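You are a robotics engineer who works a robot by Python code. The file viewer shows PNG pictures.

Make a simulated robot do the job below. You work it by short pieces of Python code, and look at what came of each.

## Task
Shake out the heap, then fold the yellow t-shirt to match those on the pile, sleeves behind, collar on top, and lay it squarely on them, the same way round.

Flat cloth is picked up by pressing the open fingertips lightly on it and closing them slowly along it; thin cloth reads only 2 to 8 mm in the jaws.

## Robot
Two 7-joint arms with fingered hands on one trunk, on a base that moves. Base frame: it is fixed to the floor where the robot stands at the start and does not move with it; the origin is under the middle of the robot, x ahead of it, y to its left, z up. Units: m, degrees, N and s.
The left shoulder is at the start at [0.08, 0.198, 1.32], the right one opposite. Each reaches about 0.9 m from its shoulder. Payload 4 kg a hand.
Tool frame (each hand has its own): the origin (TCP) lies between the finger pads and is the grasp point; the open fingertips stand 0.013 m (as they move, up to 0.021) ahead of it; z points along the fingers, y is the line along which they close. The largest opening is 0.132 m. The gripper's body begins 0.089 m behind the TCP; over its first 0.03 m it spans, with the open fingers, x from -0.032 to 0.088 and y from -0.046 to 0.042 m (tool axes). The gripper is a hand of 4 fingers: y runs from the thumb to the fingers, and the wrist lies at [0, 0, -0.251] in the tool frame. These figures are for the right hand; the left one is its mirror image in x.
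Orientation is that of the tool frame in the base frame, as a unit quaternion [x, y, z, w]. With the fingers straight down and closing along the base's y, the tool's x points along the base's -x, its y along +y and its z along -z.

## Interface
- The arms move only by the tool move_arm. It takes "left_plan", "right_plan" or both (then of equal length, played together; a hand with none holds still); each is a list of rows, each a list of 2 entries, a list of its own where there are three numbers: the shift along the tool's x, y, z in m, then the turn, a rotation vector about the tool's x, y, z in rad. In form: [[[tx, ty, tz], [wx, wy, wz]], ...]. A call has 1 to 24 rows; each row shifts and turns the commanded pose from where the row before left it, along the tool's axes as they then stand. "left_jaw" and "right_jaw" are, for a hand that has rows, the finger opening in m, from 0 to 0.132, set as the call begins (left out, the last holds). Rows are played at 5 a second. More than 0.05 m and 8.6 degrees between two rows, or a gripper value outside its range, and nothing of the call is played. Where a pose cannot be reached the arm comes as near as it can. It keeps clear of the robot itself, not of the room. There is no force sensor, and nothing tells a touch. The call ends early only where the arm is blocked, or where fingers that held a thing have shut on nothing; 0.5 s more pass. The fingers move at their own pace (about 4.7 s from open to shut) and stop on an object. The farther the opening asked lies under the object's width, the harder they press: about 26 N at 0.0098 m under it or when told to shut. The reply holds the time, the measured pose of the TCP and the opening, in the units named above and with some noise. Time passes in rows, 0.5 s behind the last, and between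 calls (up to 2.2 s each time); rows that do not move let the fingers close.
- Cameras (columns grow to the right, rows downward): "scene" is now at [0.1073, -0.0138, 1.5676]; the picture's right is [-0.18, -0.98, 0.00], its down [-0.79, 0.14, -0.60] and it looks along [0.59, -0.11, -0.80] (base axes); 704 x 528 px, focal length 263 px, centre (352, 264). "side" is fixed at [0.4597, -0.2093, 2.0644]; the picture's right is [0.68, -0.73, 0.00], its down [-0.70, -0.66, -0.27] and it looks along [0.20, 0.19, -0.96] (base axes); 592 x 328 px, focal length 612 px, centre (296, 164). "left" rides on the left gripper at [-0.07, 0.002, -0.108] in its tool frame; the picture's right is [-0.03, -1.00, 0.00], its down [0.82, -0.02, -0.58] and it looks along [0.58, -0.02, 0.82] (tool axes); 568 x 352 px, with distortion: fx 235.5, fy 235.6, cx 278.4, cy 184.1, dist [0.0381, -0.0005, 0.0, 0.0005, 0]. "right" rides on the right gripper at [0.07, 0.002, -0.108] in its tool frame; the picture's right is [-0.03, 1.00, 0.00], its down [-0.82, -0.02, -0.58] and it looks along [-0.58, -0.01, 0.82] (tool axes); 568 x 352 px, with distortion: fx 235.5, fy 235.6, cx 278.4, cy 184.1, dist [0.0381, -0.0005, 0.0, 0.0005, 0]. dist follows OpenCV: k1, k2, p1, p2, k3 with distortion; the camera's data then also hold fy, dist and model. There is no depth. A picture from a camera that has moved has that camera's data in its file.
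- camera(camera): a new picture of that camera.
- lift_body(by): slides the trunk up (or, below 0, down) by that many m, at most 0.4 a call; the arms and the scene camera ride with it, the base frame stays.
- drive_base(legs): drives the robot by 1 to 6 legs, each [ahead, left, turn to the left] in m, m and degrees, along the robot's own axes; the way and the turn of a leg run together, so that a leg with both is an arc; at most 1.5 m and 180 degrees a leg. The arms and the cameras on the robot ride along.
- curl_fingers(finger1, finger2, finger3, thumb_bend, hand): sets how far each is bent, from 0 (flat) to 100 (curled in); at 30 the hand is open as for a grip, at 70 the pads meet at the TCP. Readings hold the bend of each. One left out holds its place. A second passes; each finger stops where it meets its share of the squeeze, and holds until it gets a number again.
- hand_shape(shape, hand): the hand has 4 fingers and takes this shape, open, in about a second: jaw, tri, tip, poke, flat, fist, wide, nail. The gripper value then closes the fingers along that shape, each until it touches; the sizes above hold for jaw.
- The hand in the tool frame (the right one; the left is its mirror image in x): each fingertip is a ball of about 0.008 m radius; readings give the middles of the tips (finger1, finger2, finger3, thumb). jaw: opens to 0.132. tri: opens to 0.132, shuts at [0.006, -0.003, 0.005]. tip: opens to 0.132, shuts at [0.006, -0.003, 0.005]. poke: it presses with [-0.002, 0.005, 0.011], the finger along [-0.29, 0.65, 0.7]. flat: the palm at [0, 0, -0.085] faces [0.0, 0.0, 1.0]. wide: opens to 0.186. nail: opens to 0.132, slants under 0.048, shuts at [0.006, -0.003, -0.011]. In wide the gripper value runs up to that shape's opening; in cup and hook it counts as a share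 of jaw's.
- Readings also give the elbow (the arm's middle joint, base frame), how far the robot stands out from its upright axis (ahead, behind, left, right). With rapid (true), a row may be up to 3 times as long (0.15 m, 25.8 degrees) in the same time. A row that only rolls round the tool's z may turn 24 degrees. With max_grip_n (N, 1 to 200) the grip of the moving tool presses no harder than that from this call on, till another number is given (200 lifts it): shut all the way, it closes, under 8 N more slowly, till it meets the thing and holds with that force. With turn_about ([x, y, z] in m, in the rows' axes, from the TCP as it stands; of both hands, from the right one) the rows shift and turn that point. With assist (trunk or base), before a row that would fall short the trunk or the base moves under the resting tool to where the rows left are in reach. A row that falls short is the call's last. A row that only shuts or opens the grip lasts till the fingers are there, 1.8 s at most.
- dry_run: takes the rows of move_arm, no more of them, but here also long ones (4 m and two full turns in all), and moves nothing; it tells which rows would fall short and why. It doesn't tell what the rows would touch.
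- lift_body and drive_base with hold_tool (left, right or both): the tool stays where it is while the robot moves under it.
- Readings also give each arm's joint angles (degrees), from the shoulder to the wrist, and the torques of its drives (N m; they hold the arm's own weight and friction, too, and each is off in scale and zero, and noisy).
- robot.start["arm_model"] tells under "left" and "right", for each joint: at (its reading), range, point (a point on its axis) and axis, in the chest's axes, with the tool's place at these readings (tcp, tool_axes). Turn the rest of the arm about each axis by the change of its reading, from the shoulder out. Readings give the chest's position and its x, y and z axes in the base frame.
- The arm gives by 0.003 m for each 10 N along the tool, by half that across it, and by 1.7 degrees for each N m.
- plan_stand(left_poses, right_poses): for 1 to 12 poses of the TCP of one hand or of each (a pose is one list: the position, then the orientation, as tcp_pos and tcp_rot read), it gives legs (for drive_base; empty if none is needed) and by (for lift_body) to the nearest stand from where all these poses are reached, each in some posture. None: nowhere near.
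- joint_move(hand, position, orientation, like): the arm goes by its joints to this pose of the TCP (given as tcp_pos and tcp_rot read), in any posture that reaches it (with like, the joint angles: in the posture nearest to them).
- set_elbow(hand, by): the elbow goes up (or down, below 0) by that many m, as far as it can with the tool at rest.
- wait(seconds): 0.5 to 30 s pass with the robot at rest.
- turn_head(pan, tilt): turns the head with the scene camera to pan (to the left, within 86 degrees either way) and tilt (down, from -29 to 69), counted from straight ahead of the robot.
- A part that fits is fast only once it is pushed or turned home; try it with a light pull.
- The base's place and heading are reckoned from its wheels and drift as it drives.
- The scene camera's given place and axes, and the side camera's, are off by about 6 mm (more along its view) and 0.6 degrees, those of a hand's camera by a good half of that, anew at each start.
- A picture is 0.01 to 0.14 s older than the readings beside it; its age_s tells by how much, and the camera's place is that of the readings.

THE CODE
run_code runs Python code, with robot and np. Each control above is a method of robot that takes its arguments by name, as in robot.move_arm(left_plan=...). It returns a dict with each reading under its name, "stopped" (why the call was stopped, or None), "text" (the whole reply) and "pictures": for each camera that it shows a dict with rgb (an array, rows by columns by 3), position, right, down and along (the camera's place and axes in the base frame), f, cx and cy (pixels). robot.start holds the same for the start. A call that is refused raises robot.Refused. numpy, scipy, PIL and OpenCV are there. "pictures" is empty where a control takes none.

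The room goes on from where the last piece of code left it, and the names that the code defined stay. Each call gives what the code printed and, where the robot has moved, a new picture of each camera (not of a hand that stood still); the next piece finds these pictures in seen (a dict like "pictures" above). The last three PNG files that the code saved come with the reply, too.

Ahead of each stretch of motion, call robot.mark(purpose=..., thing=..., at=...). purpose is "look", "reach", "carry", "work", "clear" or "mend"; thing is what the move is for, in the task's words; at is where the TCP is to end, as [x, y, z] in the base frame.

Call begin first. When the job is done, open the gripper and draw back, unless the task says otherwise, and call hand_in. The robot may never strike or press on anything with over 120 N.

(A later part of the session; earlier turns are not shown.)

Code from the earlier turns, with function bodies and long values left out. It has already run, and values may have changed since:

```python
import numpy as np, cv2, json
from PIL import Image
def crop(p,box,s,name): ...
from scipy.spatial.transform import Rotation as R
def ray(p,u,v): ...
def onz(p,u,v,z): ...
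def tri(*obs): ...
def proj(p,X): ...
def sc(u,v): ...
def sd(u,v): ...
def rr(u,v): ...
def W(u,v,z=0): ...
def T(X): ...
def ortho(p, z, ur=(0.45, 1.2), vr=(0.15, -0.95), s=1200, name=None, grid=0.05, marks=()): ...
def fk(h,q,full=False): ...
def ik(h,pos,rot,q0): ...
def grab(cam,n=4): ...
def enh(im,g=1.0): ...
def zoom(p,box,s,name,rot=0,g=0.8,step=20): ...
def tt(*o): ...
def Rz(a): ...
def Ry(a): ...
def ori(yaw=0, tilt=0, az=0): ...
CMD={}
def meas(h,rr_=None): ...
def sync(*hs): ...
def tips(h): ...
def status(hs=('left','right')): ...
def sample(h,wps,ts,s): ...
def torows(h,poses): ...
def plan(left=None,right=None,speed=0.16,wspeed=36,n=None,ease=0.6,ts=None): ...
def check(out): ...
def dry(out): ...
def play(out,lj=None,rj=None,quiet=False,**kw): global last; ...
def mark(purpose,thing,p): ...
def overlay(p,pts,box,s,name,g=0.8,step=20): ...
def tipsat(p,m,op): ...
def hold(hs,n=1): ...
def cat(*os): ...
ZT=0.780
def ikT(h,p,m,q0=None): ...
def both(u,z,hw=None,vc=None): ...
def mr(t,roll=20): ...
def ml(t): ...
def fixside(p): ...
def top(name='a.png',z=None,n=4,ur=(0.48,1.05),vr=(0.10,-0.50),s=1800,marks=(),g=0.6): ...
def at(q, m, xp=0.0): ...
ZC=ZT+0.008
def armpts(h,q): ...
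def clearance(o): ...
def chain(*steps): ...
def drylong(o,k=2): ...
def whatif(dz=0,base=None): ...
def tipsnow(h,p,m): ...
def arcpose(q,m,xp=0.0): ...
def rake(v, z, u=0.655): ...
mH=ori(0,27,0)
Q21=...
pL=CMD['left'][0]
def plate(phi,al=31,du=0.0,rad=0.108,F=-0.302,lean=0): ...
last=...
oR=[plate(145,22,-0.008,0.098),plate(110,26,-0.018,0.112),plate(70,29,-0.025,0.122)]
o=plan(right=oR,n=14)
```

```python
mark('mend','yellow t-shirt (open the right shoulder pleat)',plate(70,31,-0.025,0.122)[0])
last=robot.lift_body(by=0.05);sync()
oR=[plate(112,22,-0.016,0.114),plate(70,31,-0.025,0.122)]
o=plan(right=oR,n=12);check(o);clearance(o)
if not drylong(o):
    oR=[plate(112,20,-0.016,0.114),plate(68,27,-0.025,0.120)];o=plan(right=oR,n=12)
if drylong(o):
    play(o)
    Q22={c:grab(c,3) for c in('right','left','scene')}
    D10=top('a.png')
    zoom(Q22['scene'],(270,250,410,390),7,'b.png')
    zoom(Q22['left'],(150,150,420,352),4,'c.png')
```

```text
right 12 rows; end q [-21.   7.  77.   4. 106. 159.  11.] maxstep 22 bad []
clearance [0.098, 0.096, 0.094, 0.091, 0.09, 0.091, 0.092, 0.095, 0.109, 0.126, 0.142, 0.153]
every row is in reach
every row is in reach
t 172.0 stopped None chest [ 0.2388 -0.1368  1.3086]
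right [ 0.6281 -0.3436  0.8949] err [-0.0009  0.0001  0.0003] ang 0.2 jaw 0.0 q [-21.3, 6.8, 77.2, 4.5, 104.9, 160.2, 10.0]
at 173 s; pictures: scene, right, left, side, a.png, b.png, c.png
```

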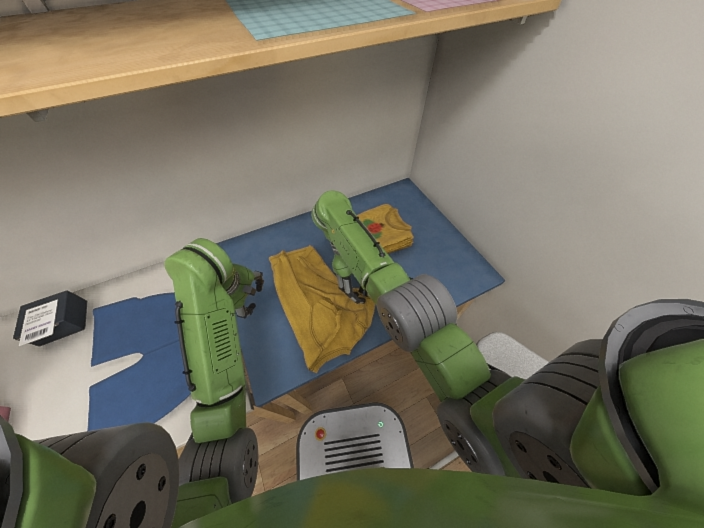

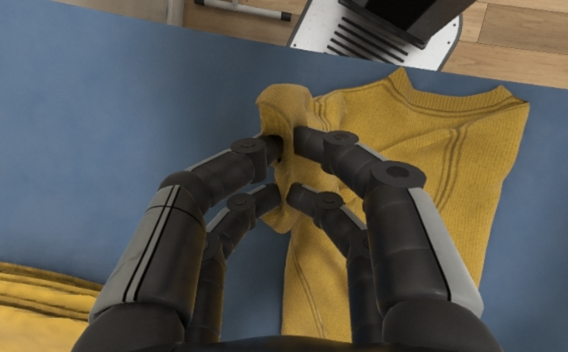

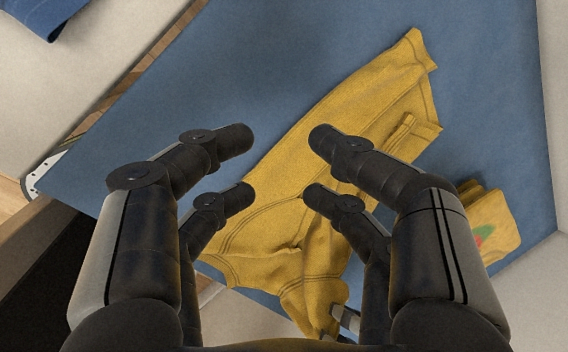

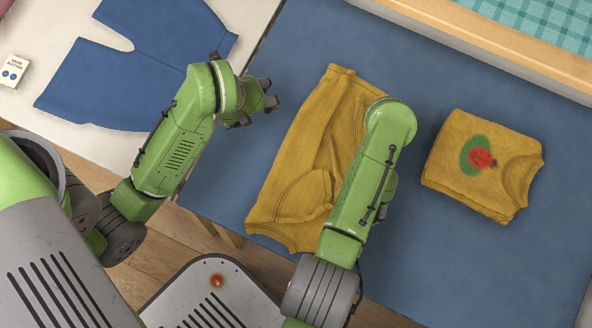

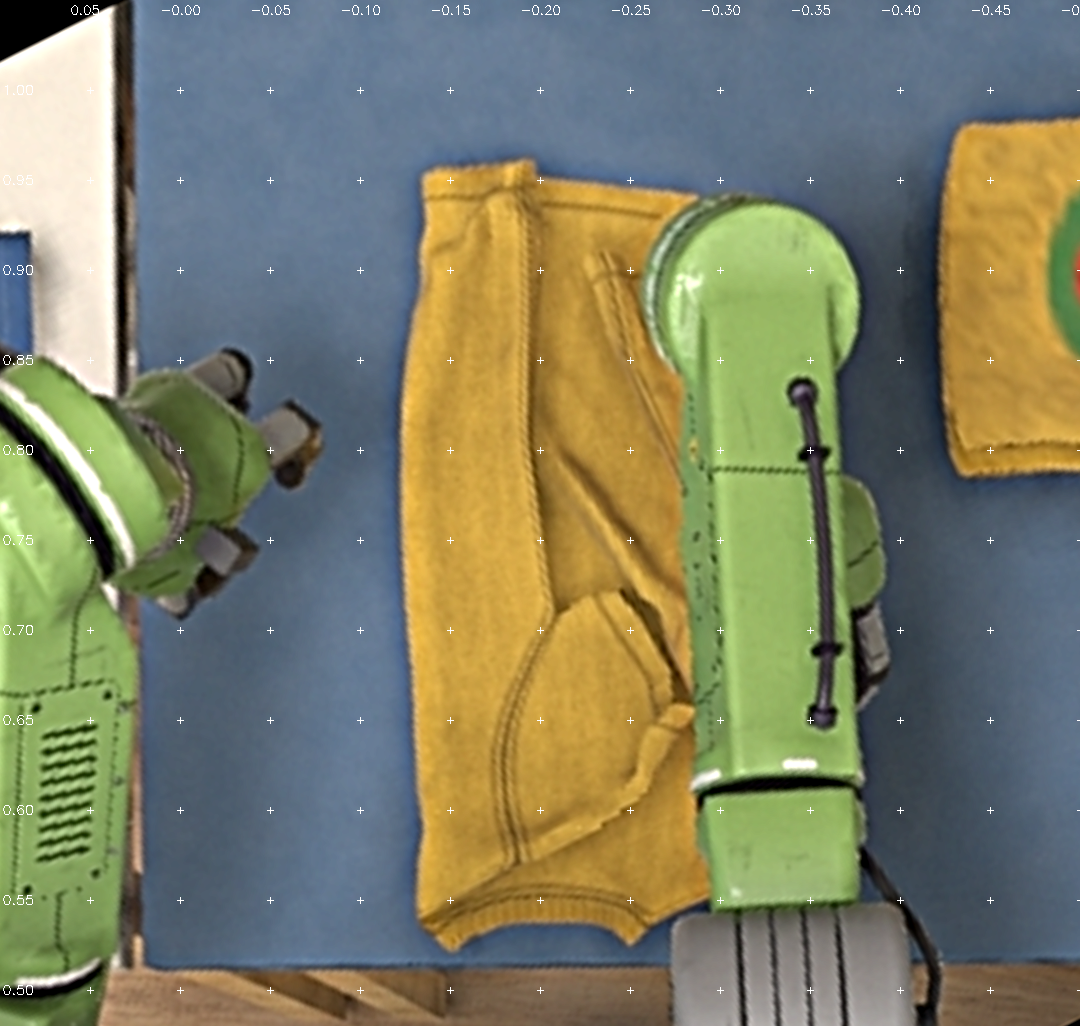

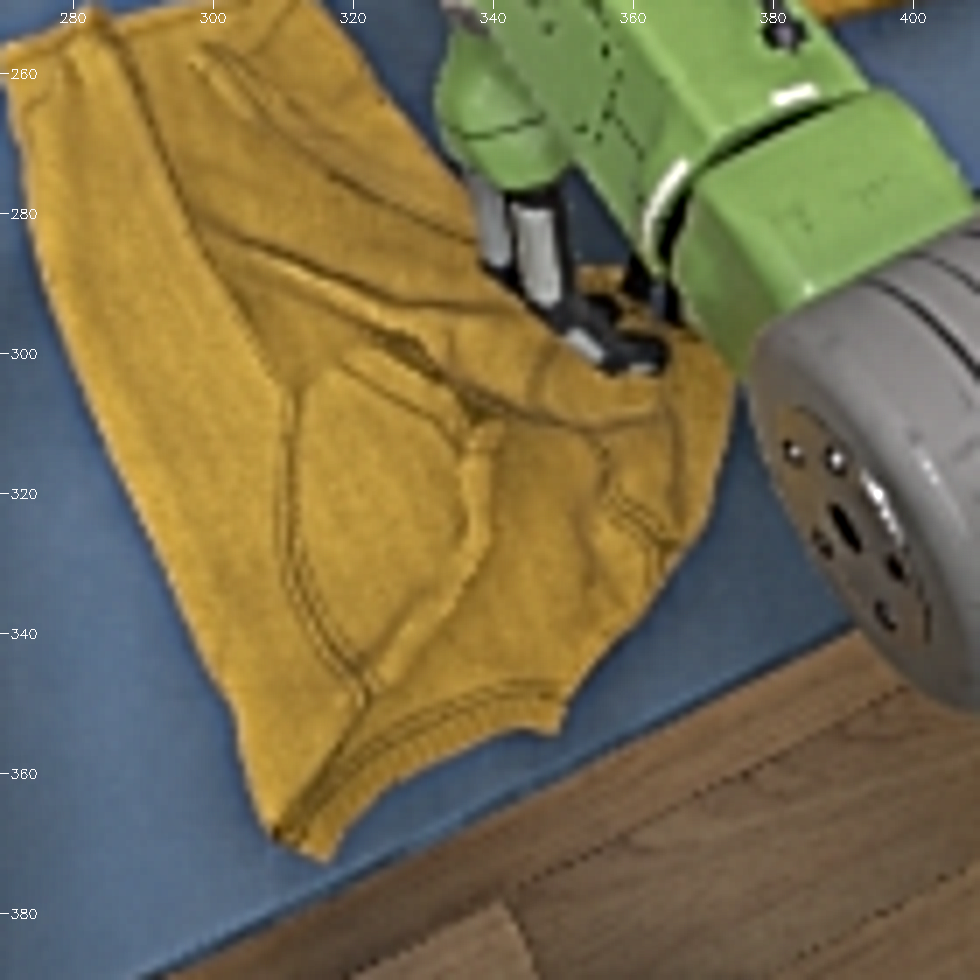

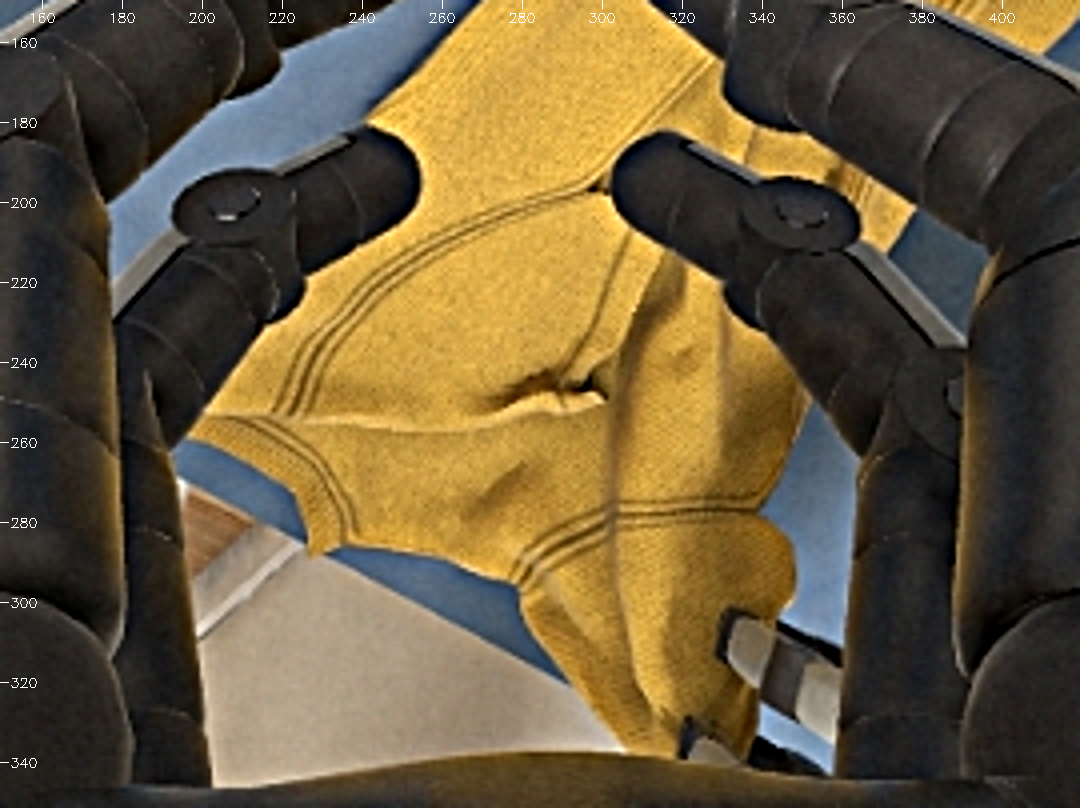

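```python
L,Rr,Sx=Q22['left'],Q22['right'],Q22['scene']
print('S',tt((L,278,295),(Sx,365.5,328.5)),tt((L,278,295),(Rr,317,97)))
print('neckR',tt((L,227,288),(Sx,349,354),(Rr,402,67)),'seam end',tt((L,237,285),(Rr,389,79)))
print('armpit',T(onz(L,340,277,0.85)),T(onz(L,340,277,0.83)),T(onz(L,340,277,0.87)))
print('hem fold corner',T(onz(L,443,130,0.788)),'flap corner',T(onz(L,405,114,0.795)))
print(tips('right'))
zoom(Rr,(200,40,560,352),3.2,'a.png',rot=180,step=0)
```

```text
S (array([ 0.5625, -0.3324,  0.7996]), [0.0022, 0.0022]) (array([ 0.5628, -0.3234,  0.8054]), [0.0021, 0.0021])
neckR (array([ 0.5193, -0.2537,  0.7924]), [0.0035, 0.0055, 0.0029]) seam end (array([ 0.5312, -0.2596,  0.7911]), [0.0015, 0.0015])
armpit [ 0.6714 -0.3275  0.85  ] [ 0.666  -0.3561  0.83  ] [ 0.6767 -0.2988  0.87  ]
hem fold corner [ 0.9366 -0.2953  0.788 ] flap corner [ 0.8918 -0.2194  0.795 ]
[[ 0.6073 -0.3359  0.8975]
 [ 0.6389 -0.3326  0.8807]
 [ 0.6414 -0.3467  0.8803]
 [ 0.611  -0.3508  0.8983]]
at 173 s; pictures: a.png
```

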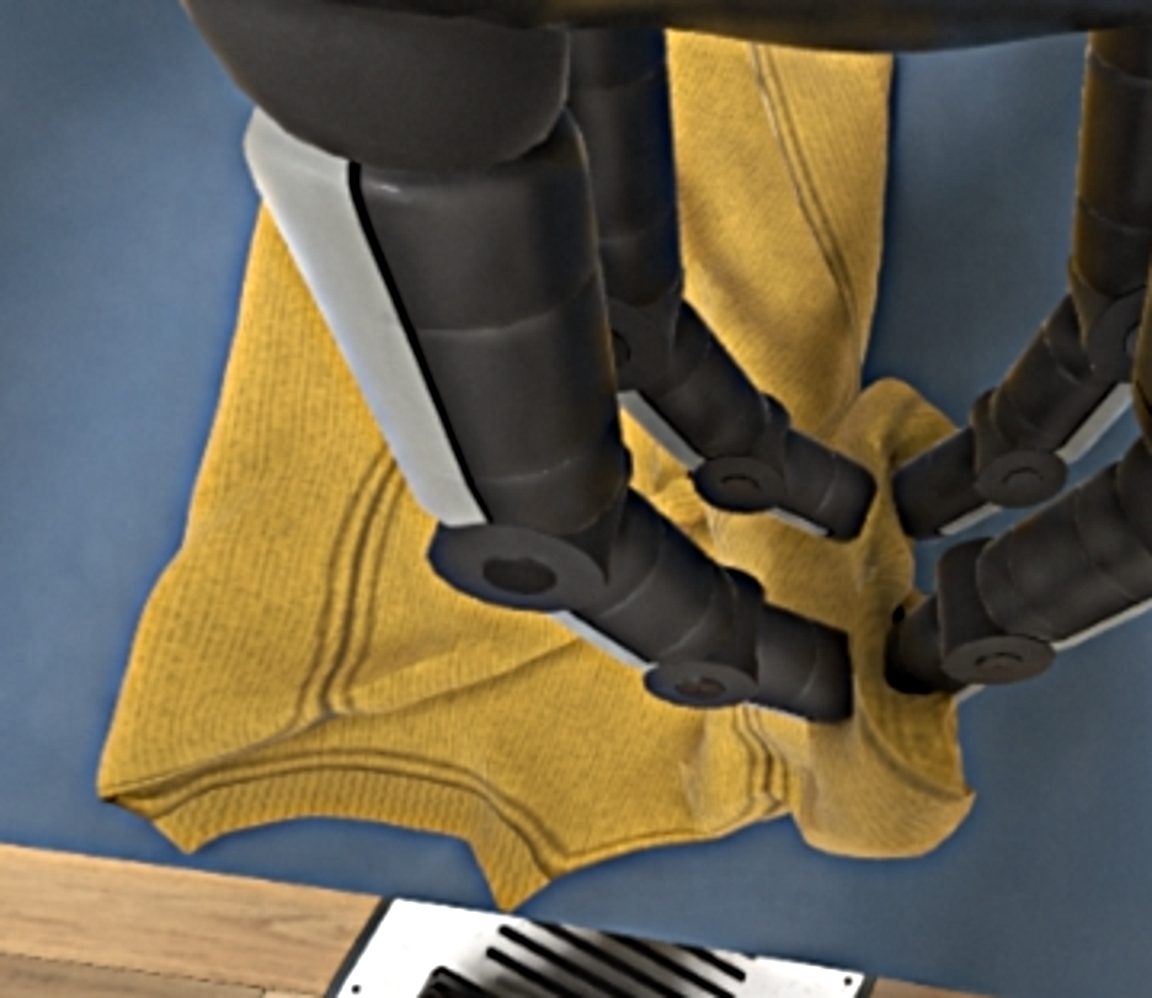

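```python
oR=[plate(100,32,-0.017,0.116),plate(135,31,-0.010,0.104)]
o=plan(right=oR,n=10);check(o);clearance(o)
if drylong(o):
    mark('work','yellow t-shirt (fold the right sleeve in)',(0.648,-0.217,0.817));play(o)
    Q23={c:grab(c,3) for c in('right','left','scene')}
    D11=top('a.png')
    zoom(Q23['scene'],(270,250,410,390),7,'b.png')
    zoom(Q23['right'],(60,40,480,352),3,'c.png',rot=180,step=0)
```

```text
right 10 rows; end q [-28.   5.  51.  43. 125. 157.  59.] maxstep 9 bad []
clearance [0.148, 0.142, 0.134, 0.126, 0.117, 0.106, 0.097, 0.089, 0.083, 0.079]
every row is in reach
t 175.4 stopped None chest [ 0.2387 -0.1365  1.3055]
right [ 0.643  -0.2279  0.8539] err [-0.001   0.0005  0.0004] ang 0.2 jaw 0.0 q [-28.0, 2.7, 60.4, 32.5, 131.3, 149.5, 65.2]
at 178 s; pictures: scene, right, side, a.png, b.png, c.png
```

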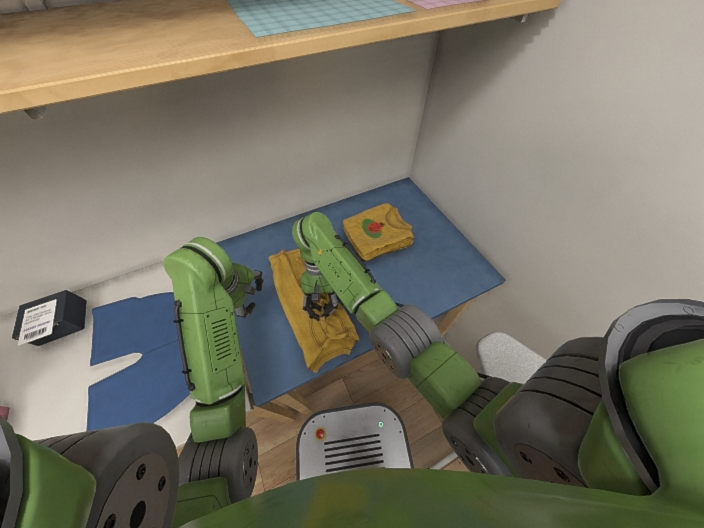

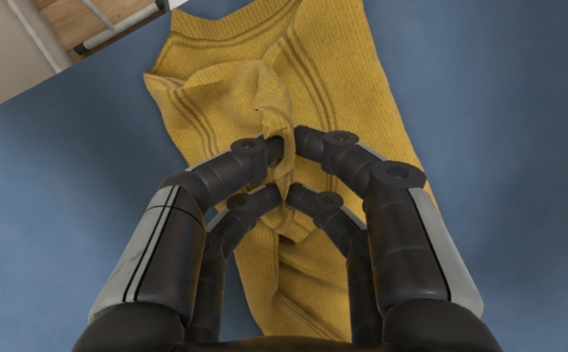

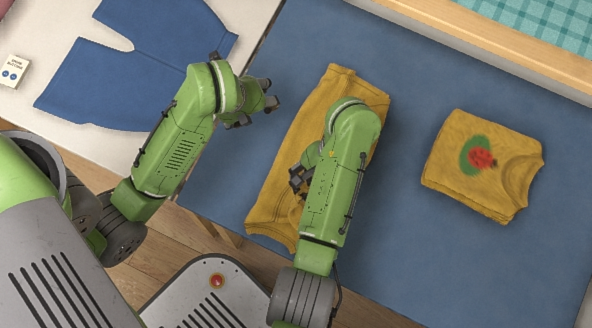

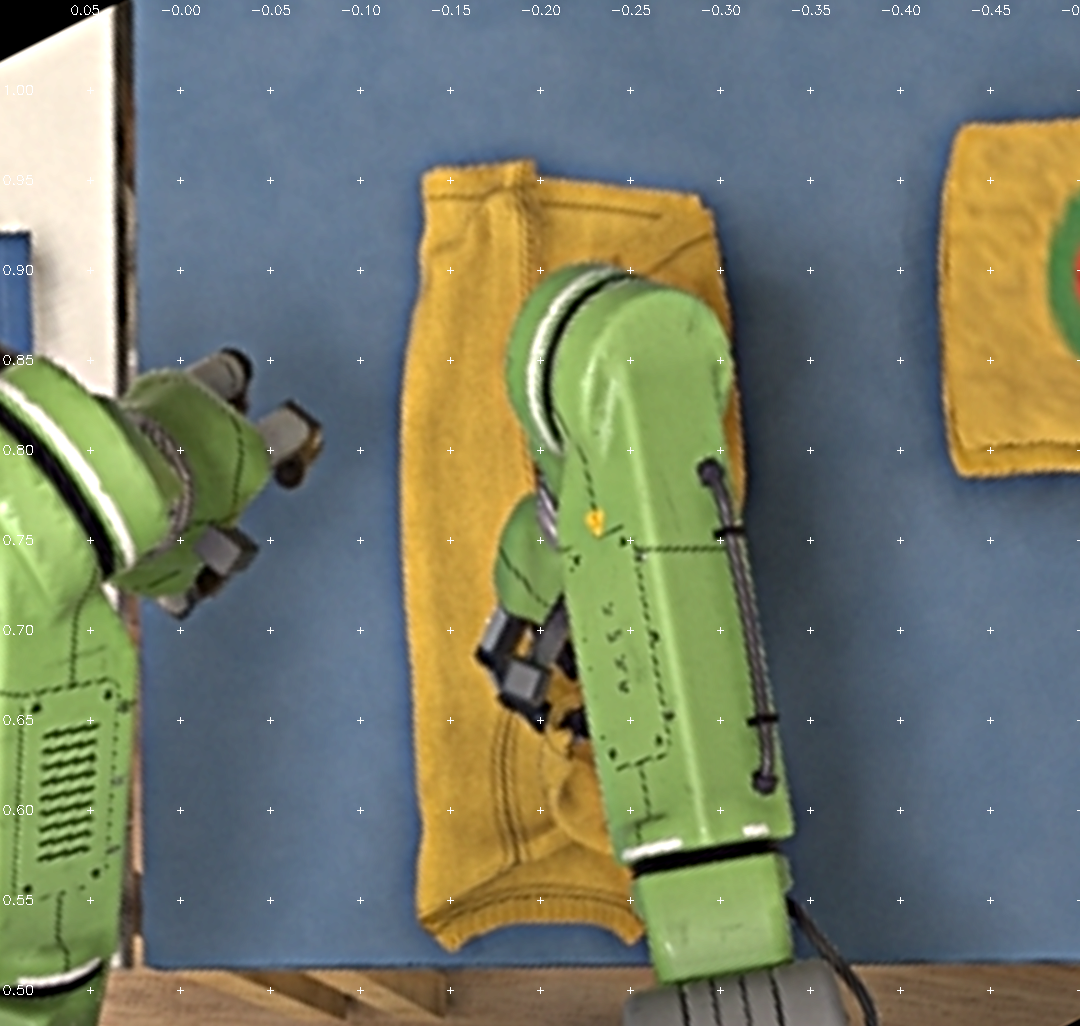

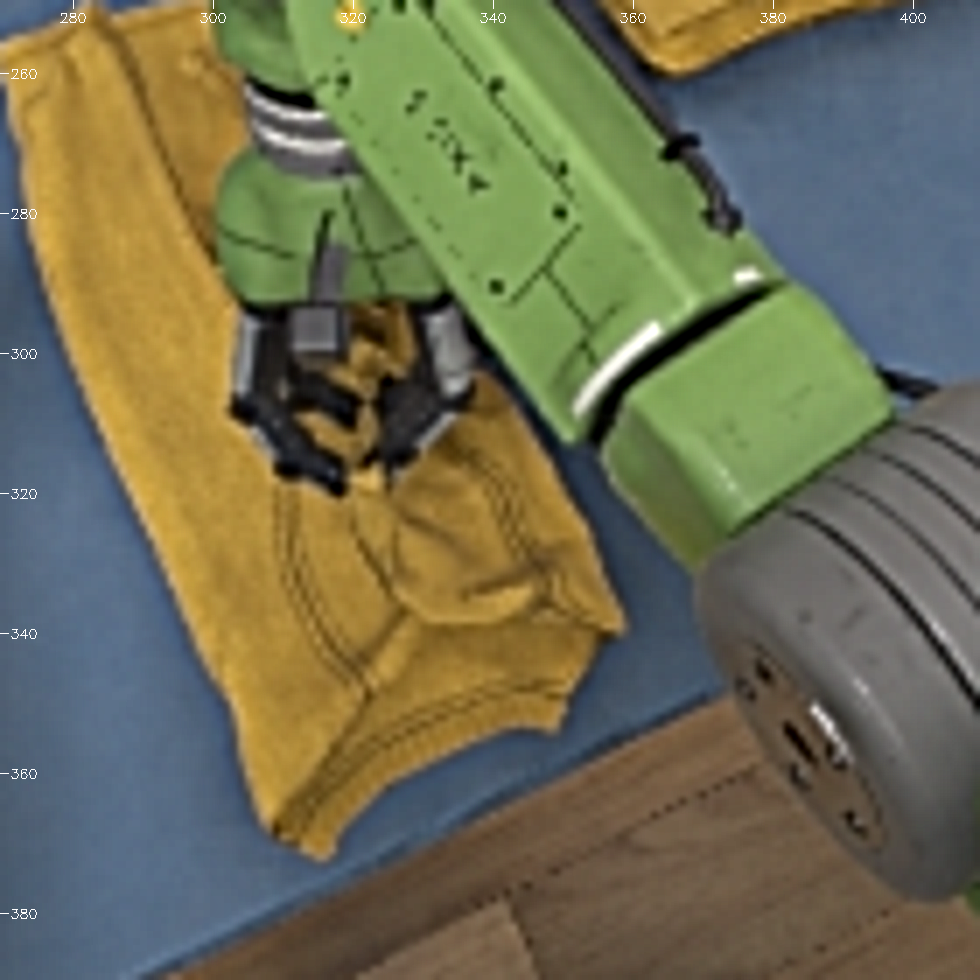

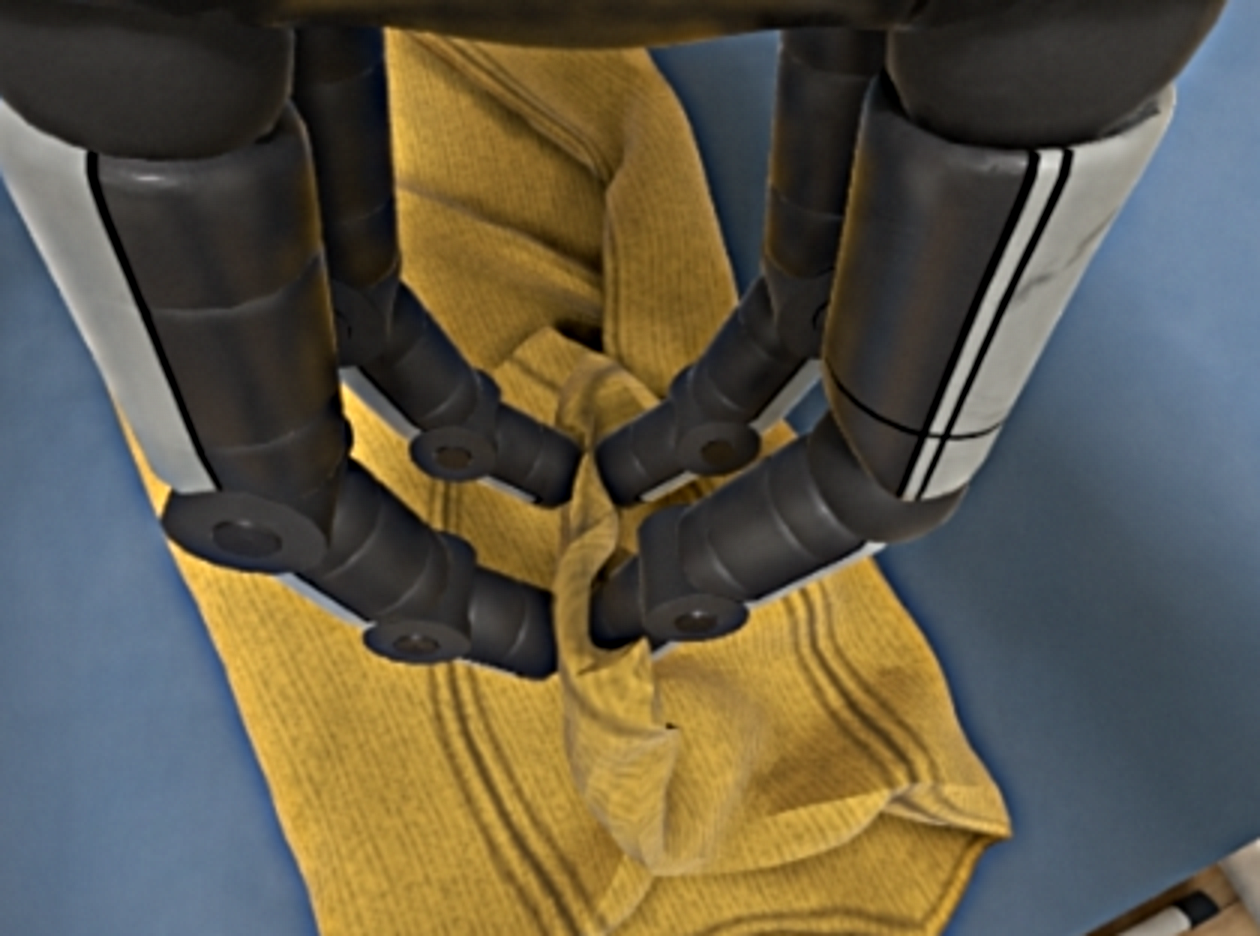

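```python
def Rx(a): return R.from_euler('x',a,degrees=True).as_matrix()
mE=ori(-30)@Rx(24)
oR=[((0.647,-0.208,0.838),ori(-28,-9,-28)@Rx(14)),((0.649,-0.203,0.822),mE)]
oL=[((0.69,0.0,0.94),ori(70,12,-10)),((0.66,0.06,0.91),ori(88,6,-10))]
o=plan(left=oL,right=oR,n=8);check(o);clearance(o)
if drylong(o):
    play(o)
    Q24={c:grab(c,2) for c in('right','scene')}
    D12=top('a.png',n=2)
    zoom(Q24['scene'],(260,230,410,390),6,'b.png')
    zoom(Q24['right'],(60,0,480,352),3,'c.png',rot=180,step=0)
```

```text
left 8 rows; end q [ 26. -45.  67.  97. 121. 149. -70.] maxstep 4 bad []
right 8 rows; end q [-45.  12.  48.  30. 111. 142.  90.] maxstep 4 bad []
clearance [0.08, 0.078, 0.075, 0.074, 0.073, 0.073, 0.074, 0.075]
every row is in reach
STOPPED time_s: 181.7
left_tcp_pos: [0.6806, 0.174, 0.9495]
left_tcp_rot: [-0.634, 0.763, -0.07, 0.105]
left_gripper_width: 0.0278
left_shape: jaw
left_bend: [62.0, 61.0, 62.0, 62.0]
left_fingertips: [[-0.0181, 0.0218, 0.0046], [0.0176, 0.0222, 0.0043], [0.0179, -0.0219, 0.0043], [-0.0183, -0.0219, 0.0051]]
left_joint angles: [9.2, -40.8, 67.7, 98.5, 123.6, 143.9, -75.0]
left_joint torques: [-0.59, 3.71, 11.17, 6.23, -0.17, -0.04, -0.01]
left_elbow: [0.349, 0.131, 1.046]
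right_tcp_pos: [0.679, -0.0213, 0.844]
right_tcp_rot: [0.078, 0.987, -0.07, -0.125]
right_gripper_width: 0.0
right_shape: jaw
right_bend: [68.0, 69.0, 70.0, 70.0]
right_fingertips: [[0.0177, 0.0118, 0.0069], [-0.0181, 0.0086, 0.0062], [-0.0179, -0.0057, 0.0067], [0.0176, -0.0035, 0.0059]]
right_joint angles: [-35.5, 4.1, 58.3, 33.0, 124.9, 145.2, 75.9]
right_joint torques: [0.05, 11.54, 13.21, 7.24, 0.03, 0.27, -0.02]
right_elbow: [0.487, -0.164, 1.094]
left joints allow a turn about the tool's z of: [0.0, -260.0]
right joints allow a turn about the tool's z of: [110.0, -260.0]
trunk travel left (down, up): [-0.716, 0.124]
robot x, y, heading: [0.2667, -0.0686, -1.3]
stands out: [0.53, 0.28, 0.34, 0.29]
chest position: [0.2677, -0.0637, 1.3068]
chest axes: [[0.9997, -0.0252, -0.0018], [0.0252, 0.9997, -0.0006], [0.0019, 0.0005, 1.0]]
head pan, tilt: [-7.9, 56.1]
stopped in row 5 (right hand): the arm was blocked; the commanded pose is now the measured one
t 181.7 stopped stopped in row 5 (right hand): the arm was blocked; the commanded pose is now the measured one chest [ 0.2388 -0.1367  1.3068]
left [ 0.702  -0.0252  0.9495] err [ 0.042  -0.0852  0.0395] ang 26.3 jaw 0.0278 q [9.2, -40.8, 67.7, 98.5, 123.6, 143.9, -75.0]
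right [ 0.6454 -0.2121  0.844 ] err [-0.0036 -0.0091  0.022 ] ang 20.0 jaw 0.0 q [-35.5, 4.1, 58.3, 33.0, 124.9, 145.2, 75.9]
at 182 s; pictures: scene, right, left, side, a.png, b.png, c.png
```

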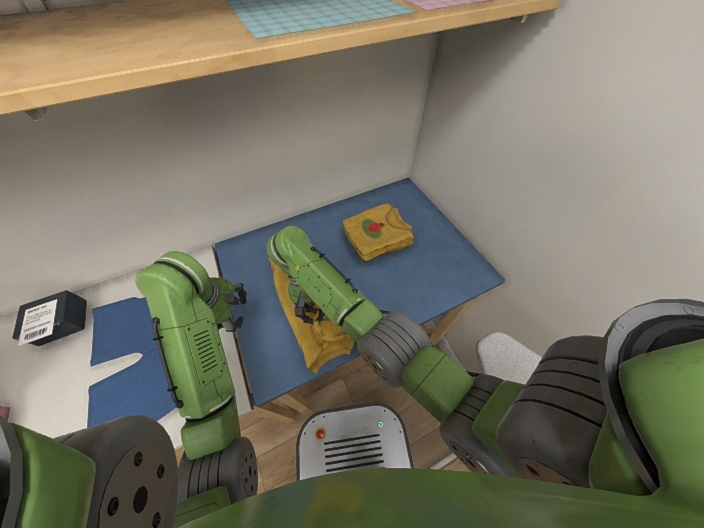

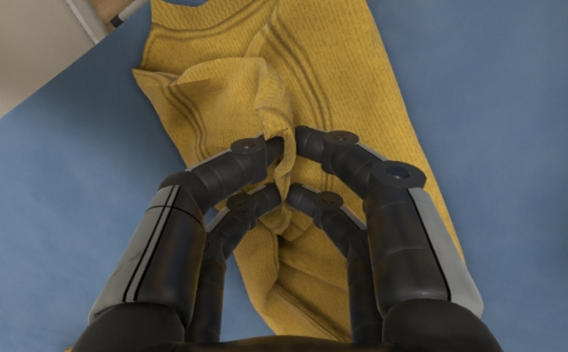

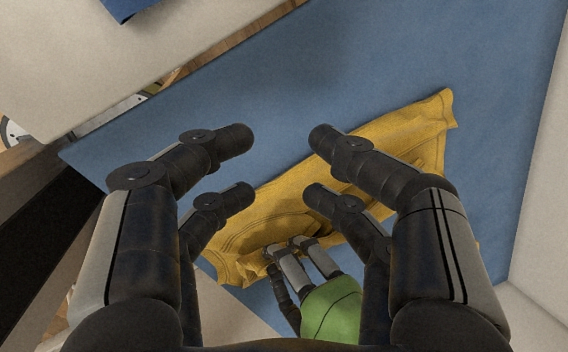

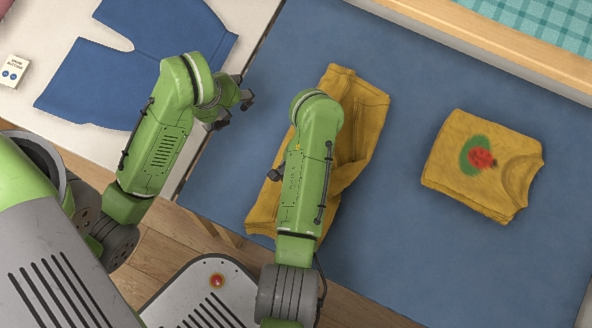

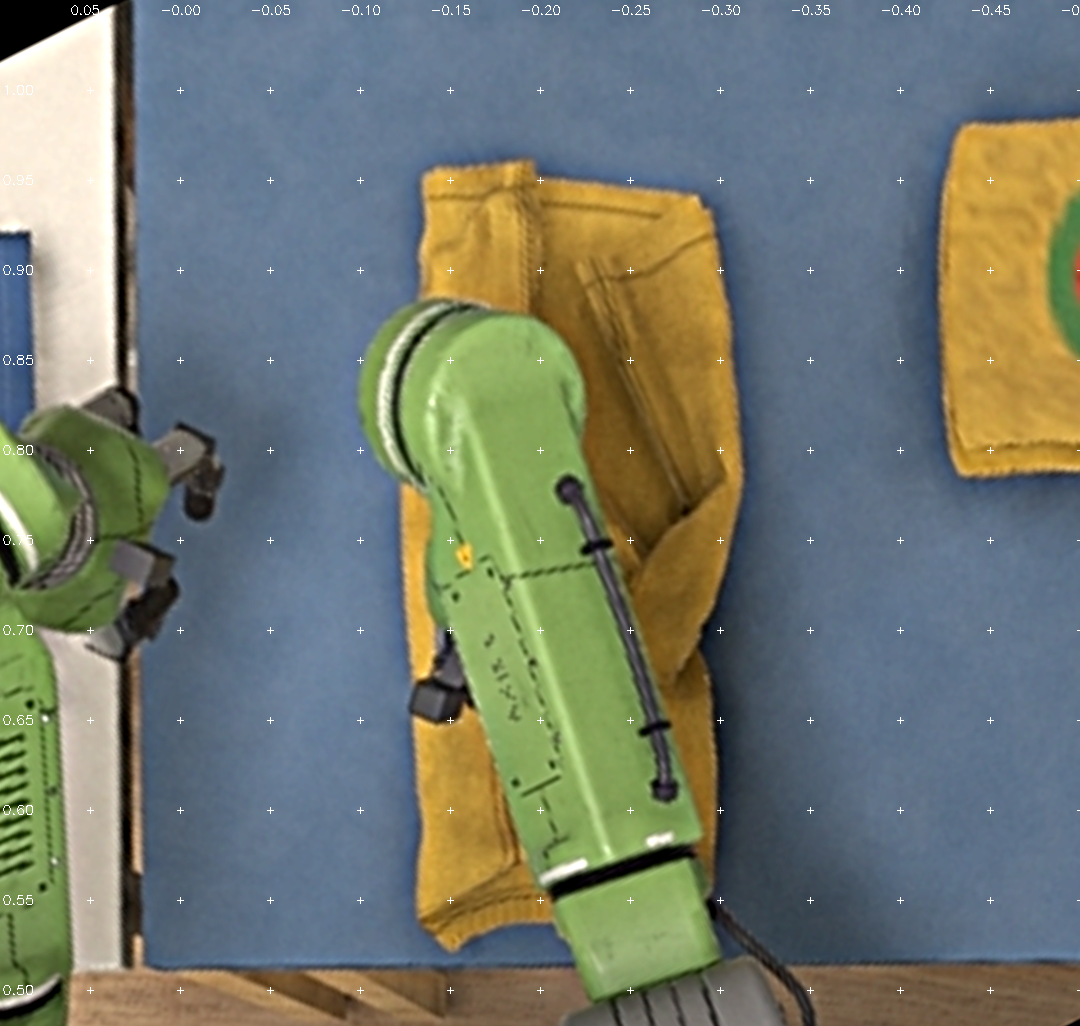

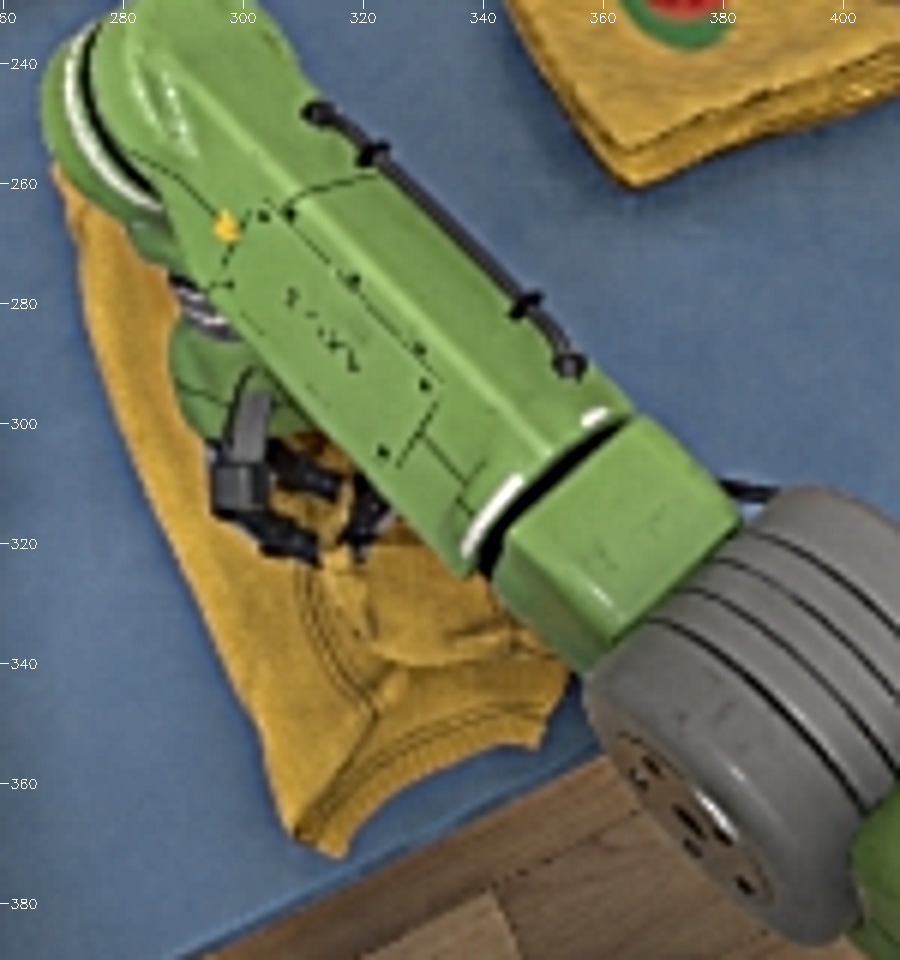

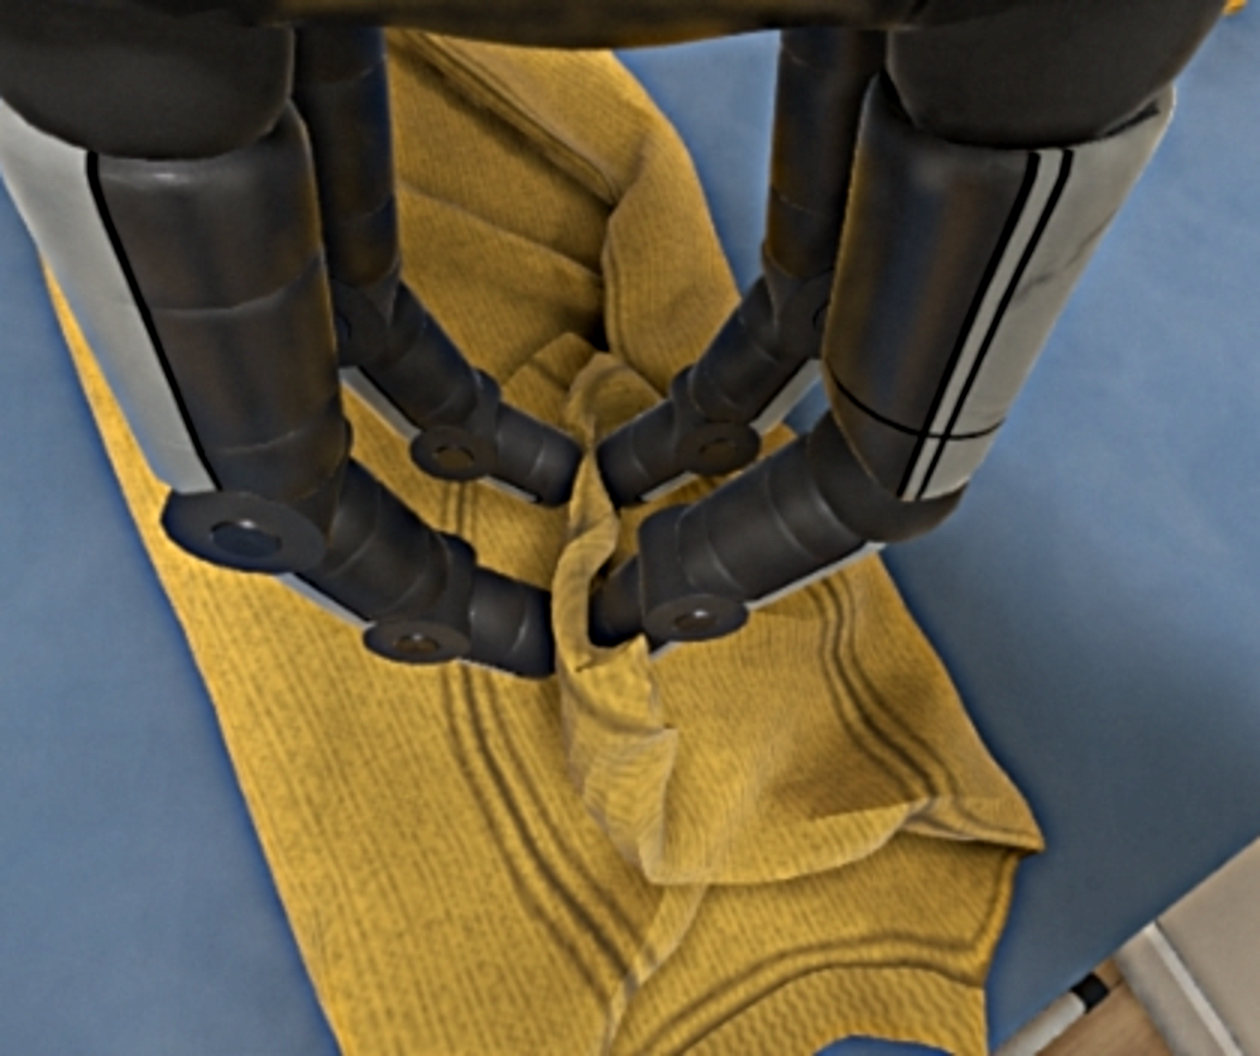

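```python
sync()
mE=ori(-29)@Rx(4)
o=plan(right=[((0.650,-0.212,0.819),mE)],n=5);check(o);clearance(o)
if drylong(o):
    play(o)
    if not last['stopped']:
        mark('clear','yellow t-shirt (right sleeve)',(0.60,-0.36,0.90))
        play(hold(['right'],1),rj=0.028,quiet=True)
        p=CMD['right'][0];dy=np.array([0.45,0.89,0])
        o=plan(right=[(p+dy*0.024+[0,0,0.008],ori(-29,4,30)),(p+dy*0.04+[0,0,0.05],ori(-25,10,30)),((0.62,-0.38,0.91),ori(60,8,0))],n=16,ts=np.array([0,0.17,0.33,1]));check(o);clearance(o)
        if drylong(o):play(o)
Q25={c:grab(c,3) for c in('right','left','scene')}
D13=top('a.png')
zoom(Q25['scene'],(255,230,405,390),6.5,'b.png')
zoom(Q25['left'],(180,60,480,320),4,'c.png')
```

```text
right 5 rows; end q [-38.  -7.  54.  53. 131. 129.  92.] maxstep 5 bad []
clearance [0.074, 0.072, 0.07, 0.069, 0.068]
every row is in reach
t 183.2 stopped None chest [ 0.2381 -0.1363  1.3069]
right [ 0.6503 -0.2114  0.8207] err [0.0003 0.0006 0.0017] ang 0.3 jaw 0.0 q [-38.4, -7.2, 54.1, 53.6, 130.5, 130.0, 92.0]
right 20 rows; end q [-12. -42.  88.  63. 136. 127. -20.] maxstep 10 bad []
clearance [0.068, 0.069, 0.069, 0.069, 0.069, 0.065, 0.063, 0.063, 0.065, 0.071, 0.081, 0.095, 0.113, 0.133, 0.155, 0.178, 0.202, 0.223, 0.242, 0.257]
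every row is in reach
t 189.1 stopped None chest [ 0.2376 -0.1369  1.3075]
right [ 0.6191 -0.3807  0.9107] err [-0.0009 -0.0007  0.0007] ang 0.3 jaw 0.0293 q [-12.3, -40.3, 84.4, 67.0, 134.6, 129.1, -21.7]
at 189 s; pictures: scene, right, side, a.png, b.png, c.png
```

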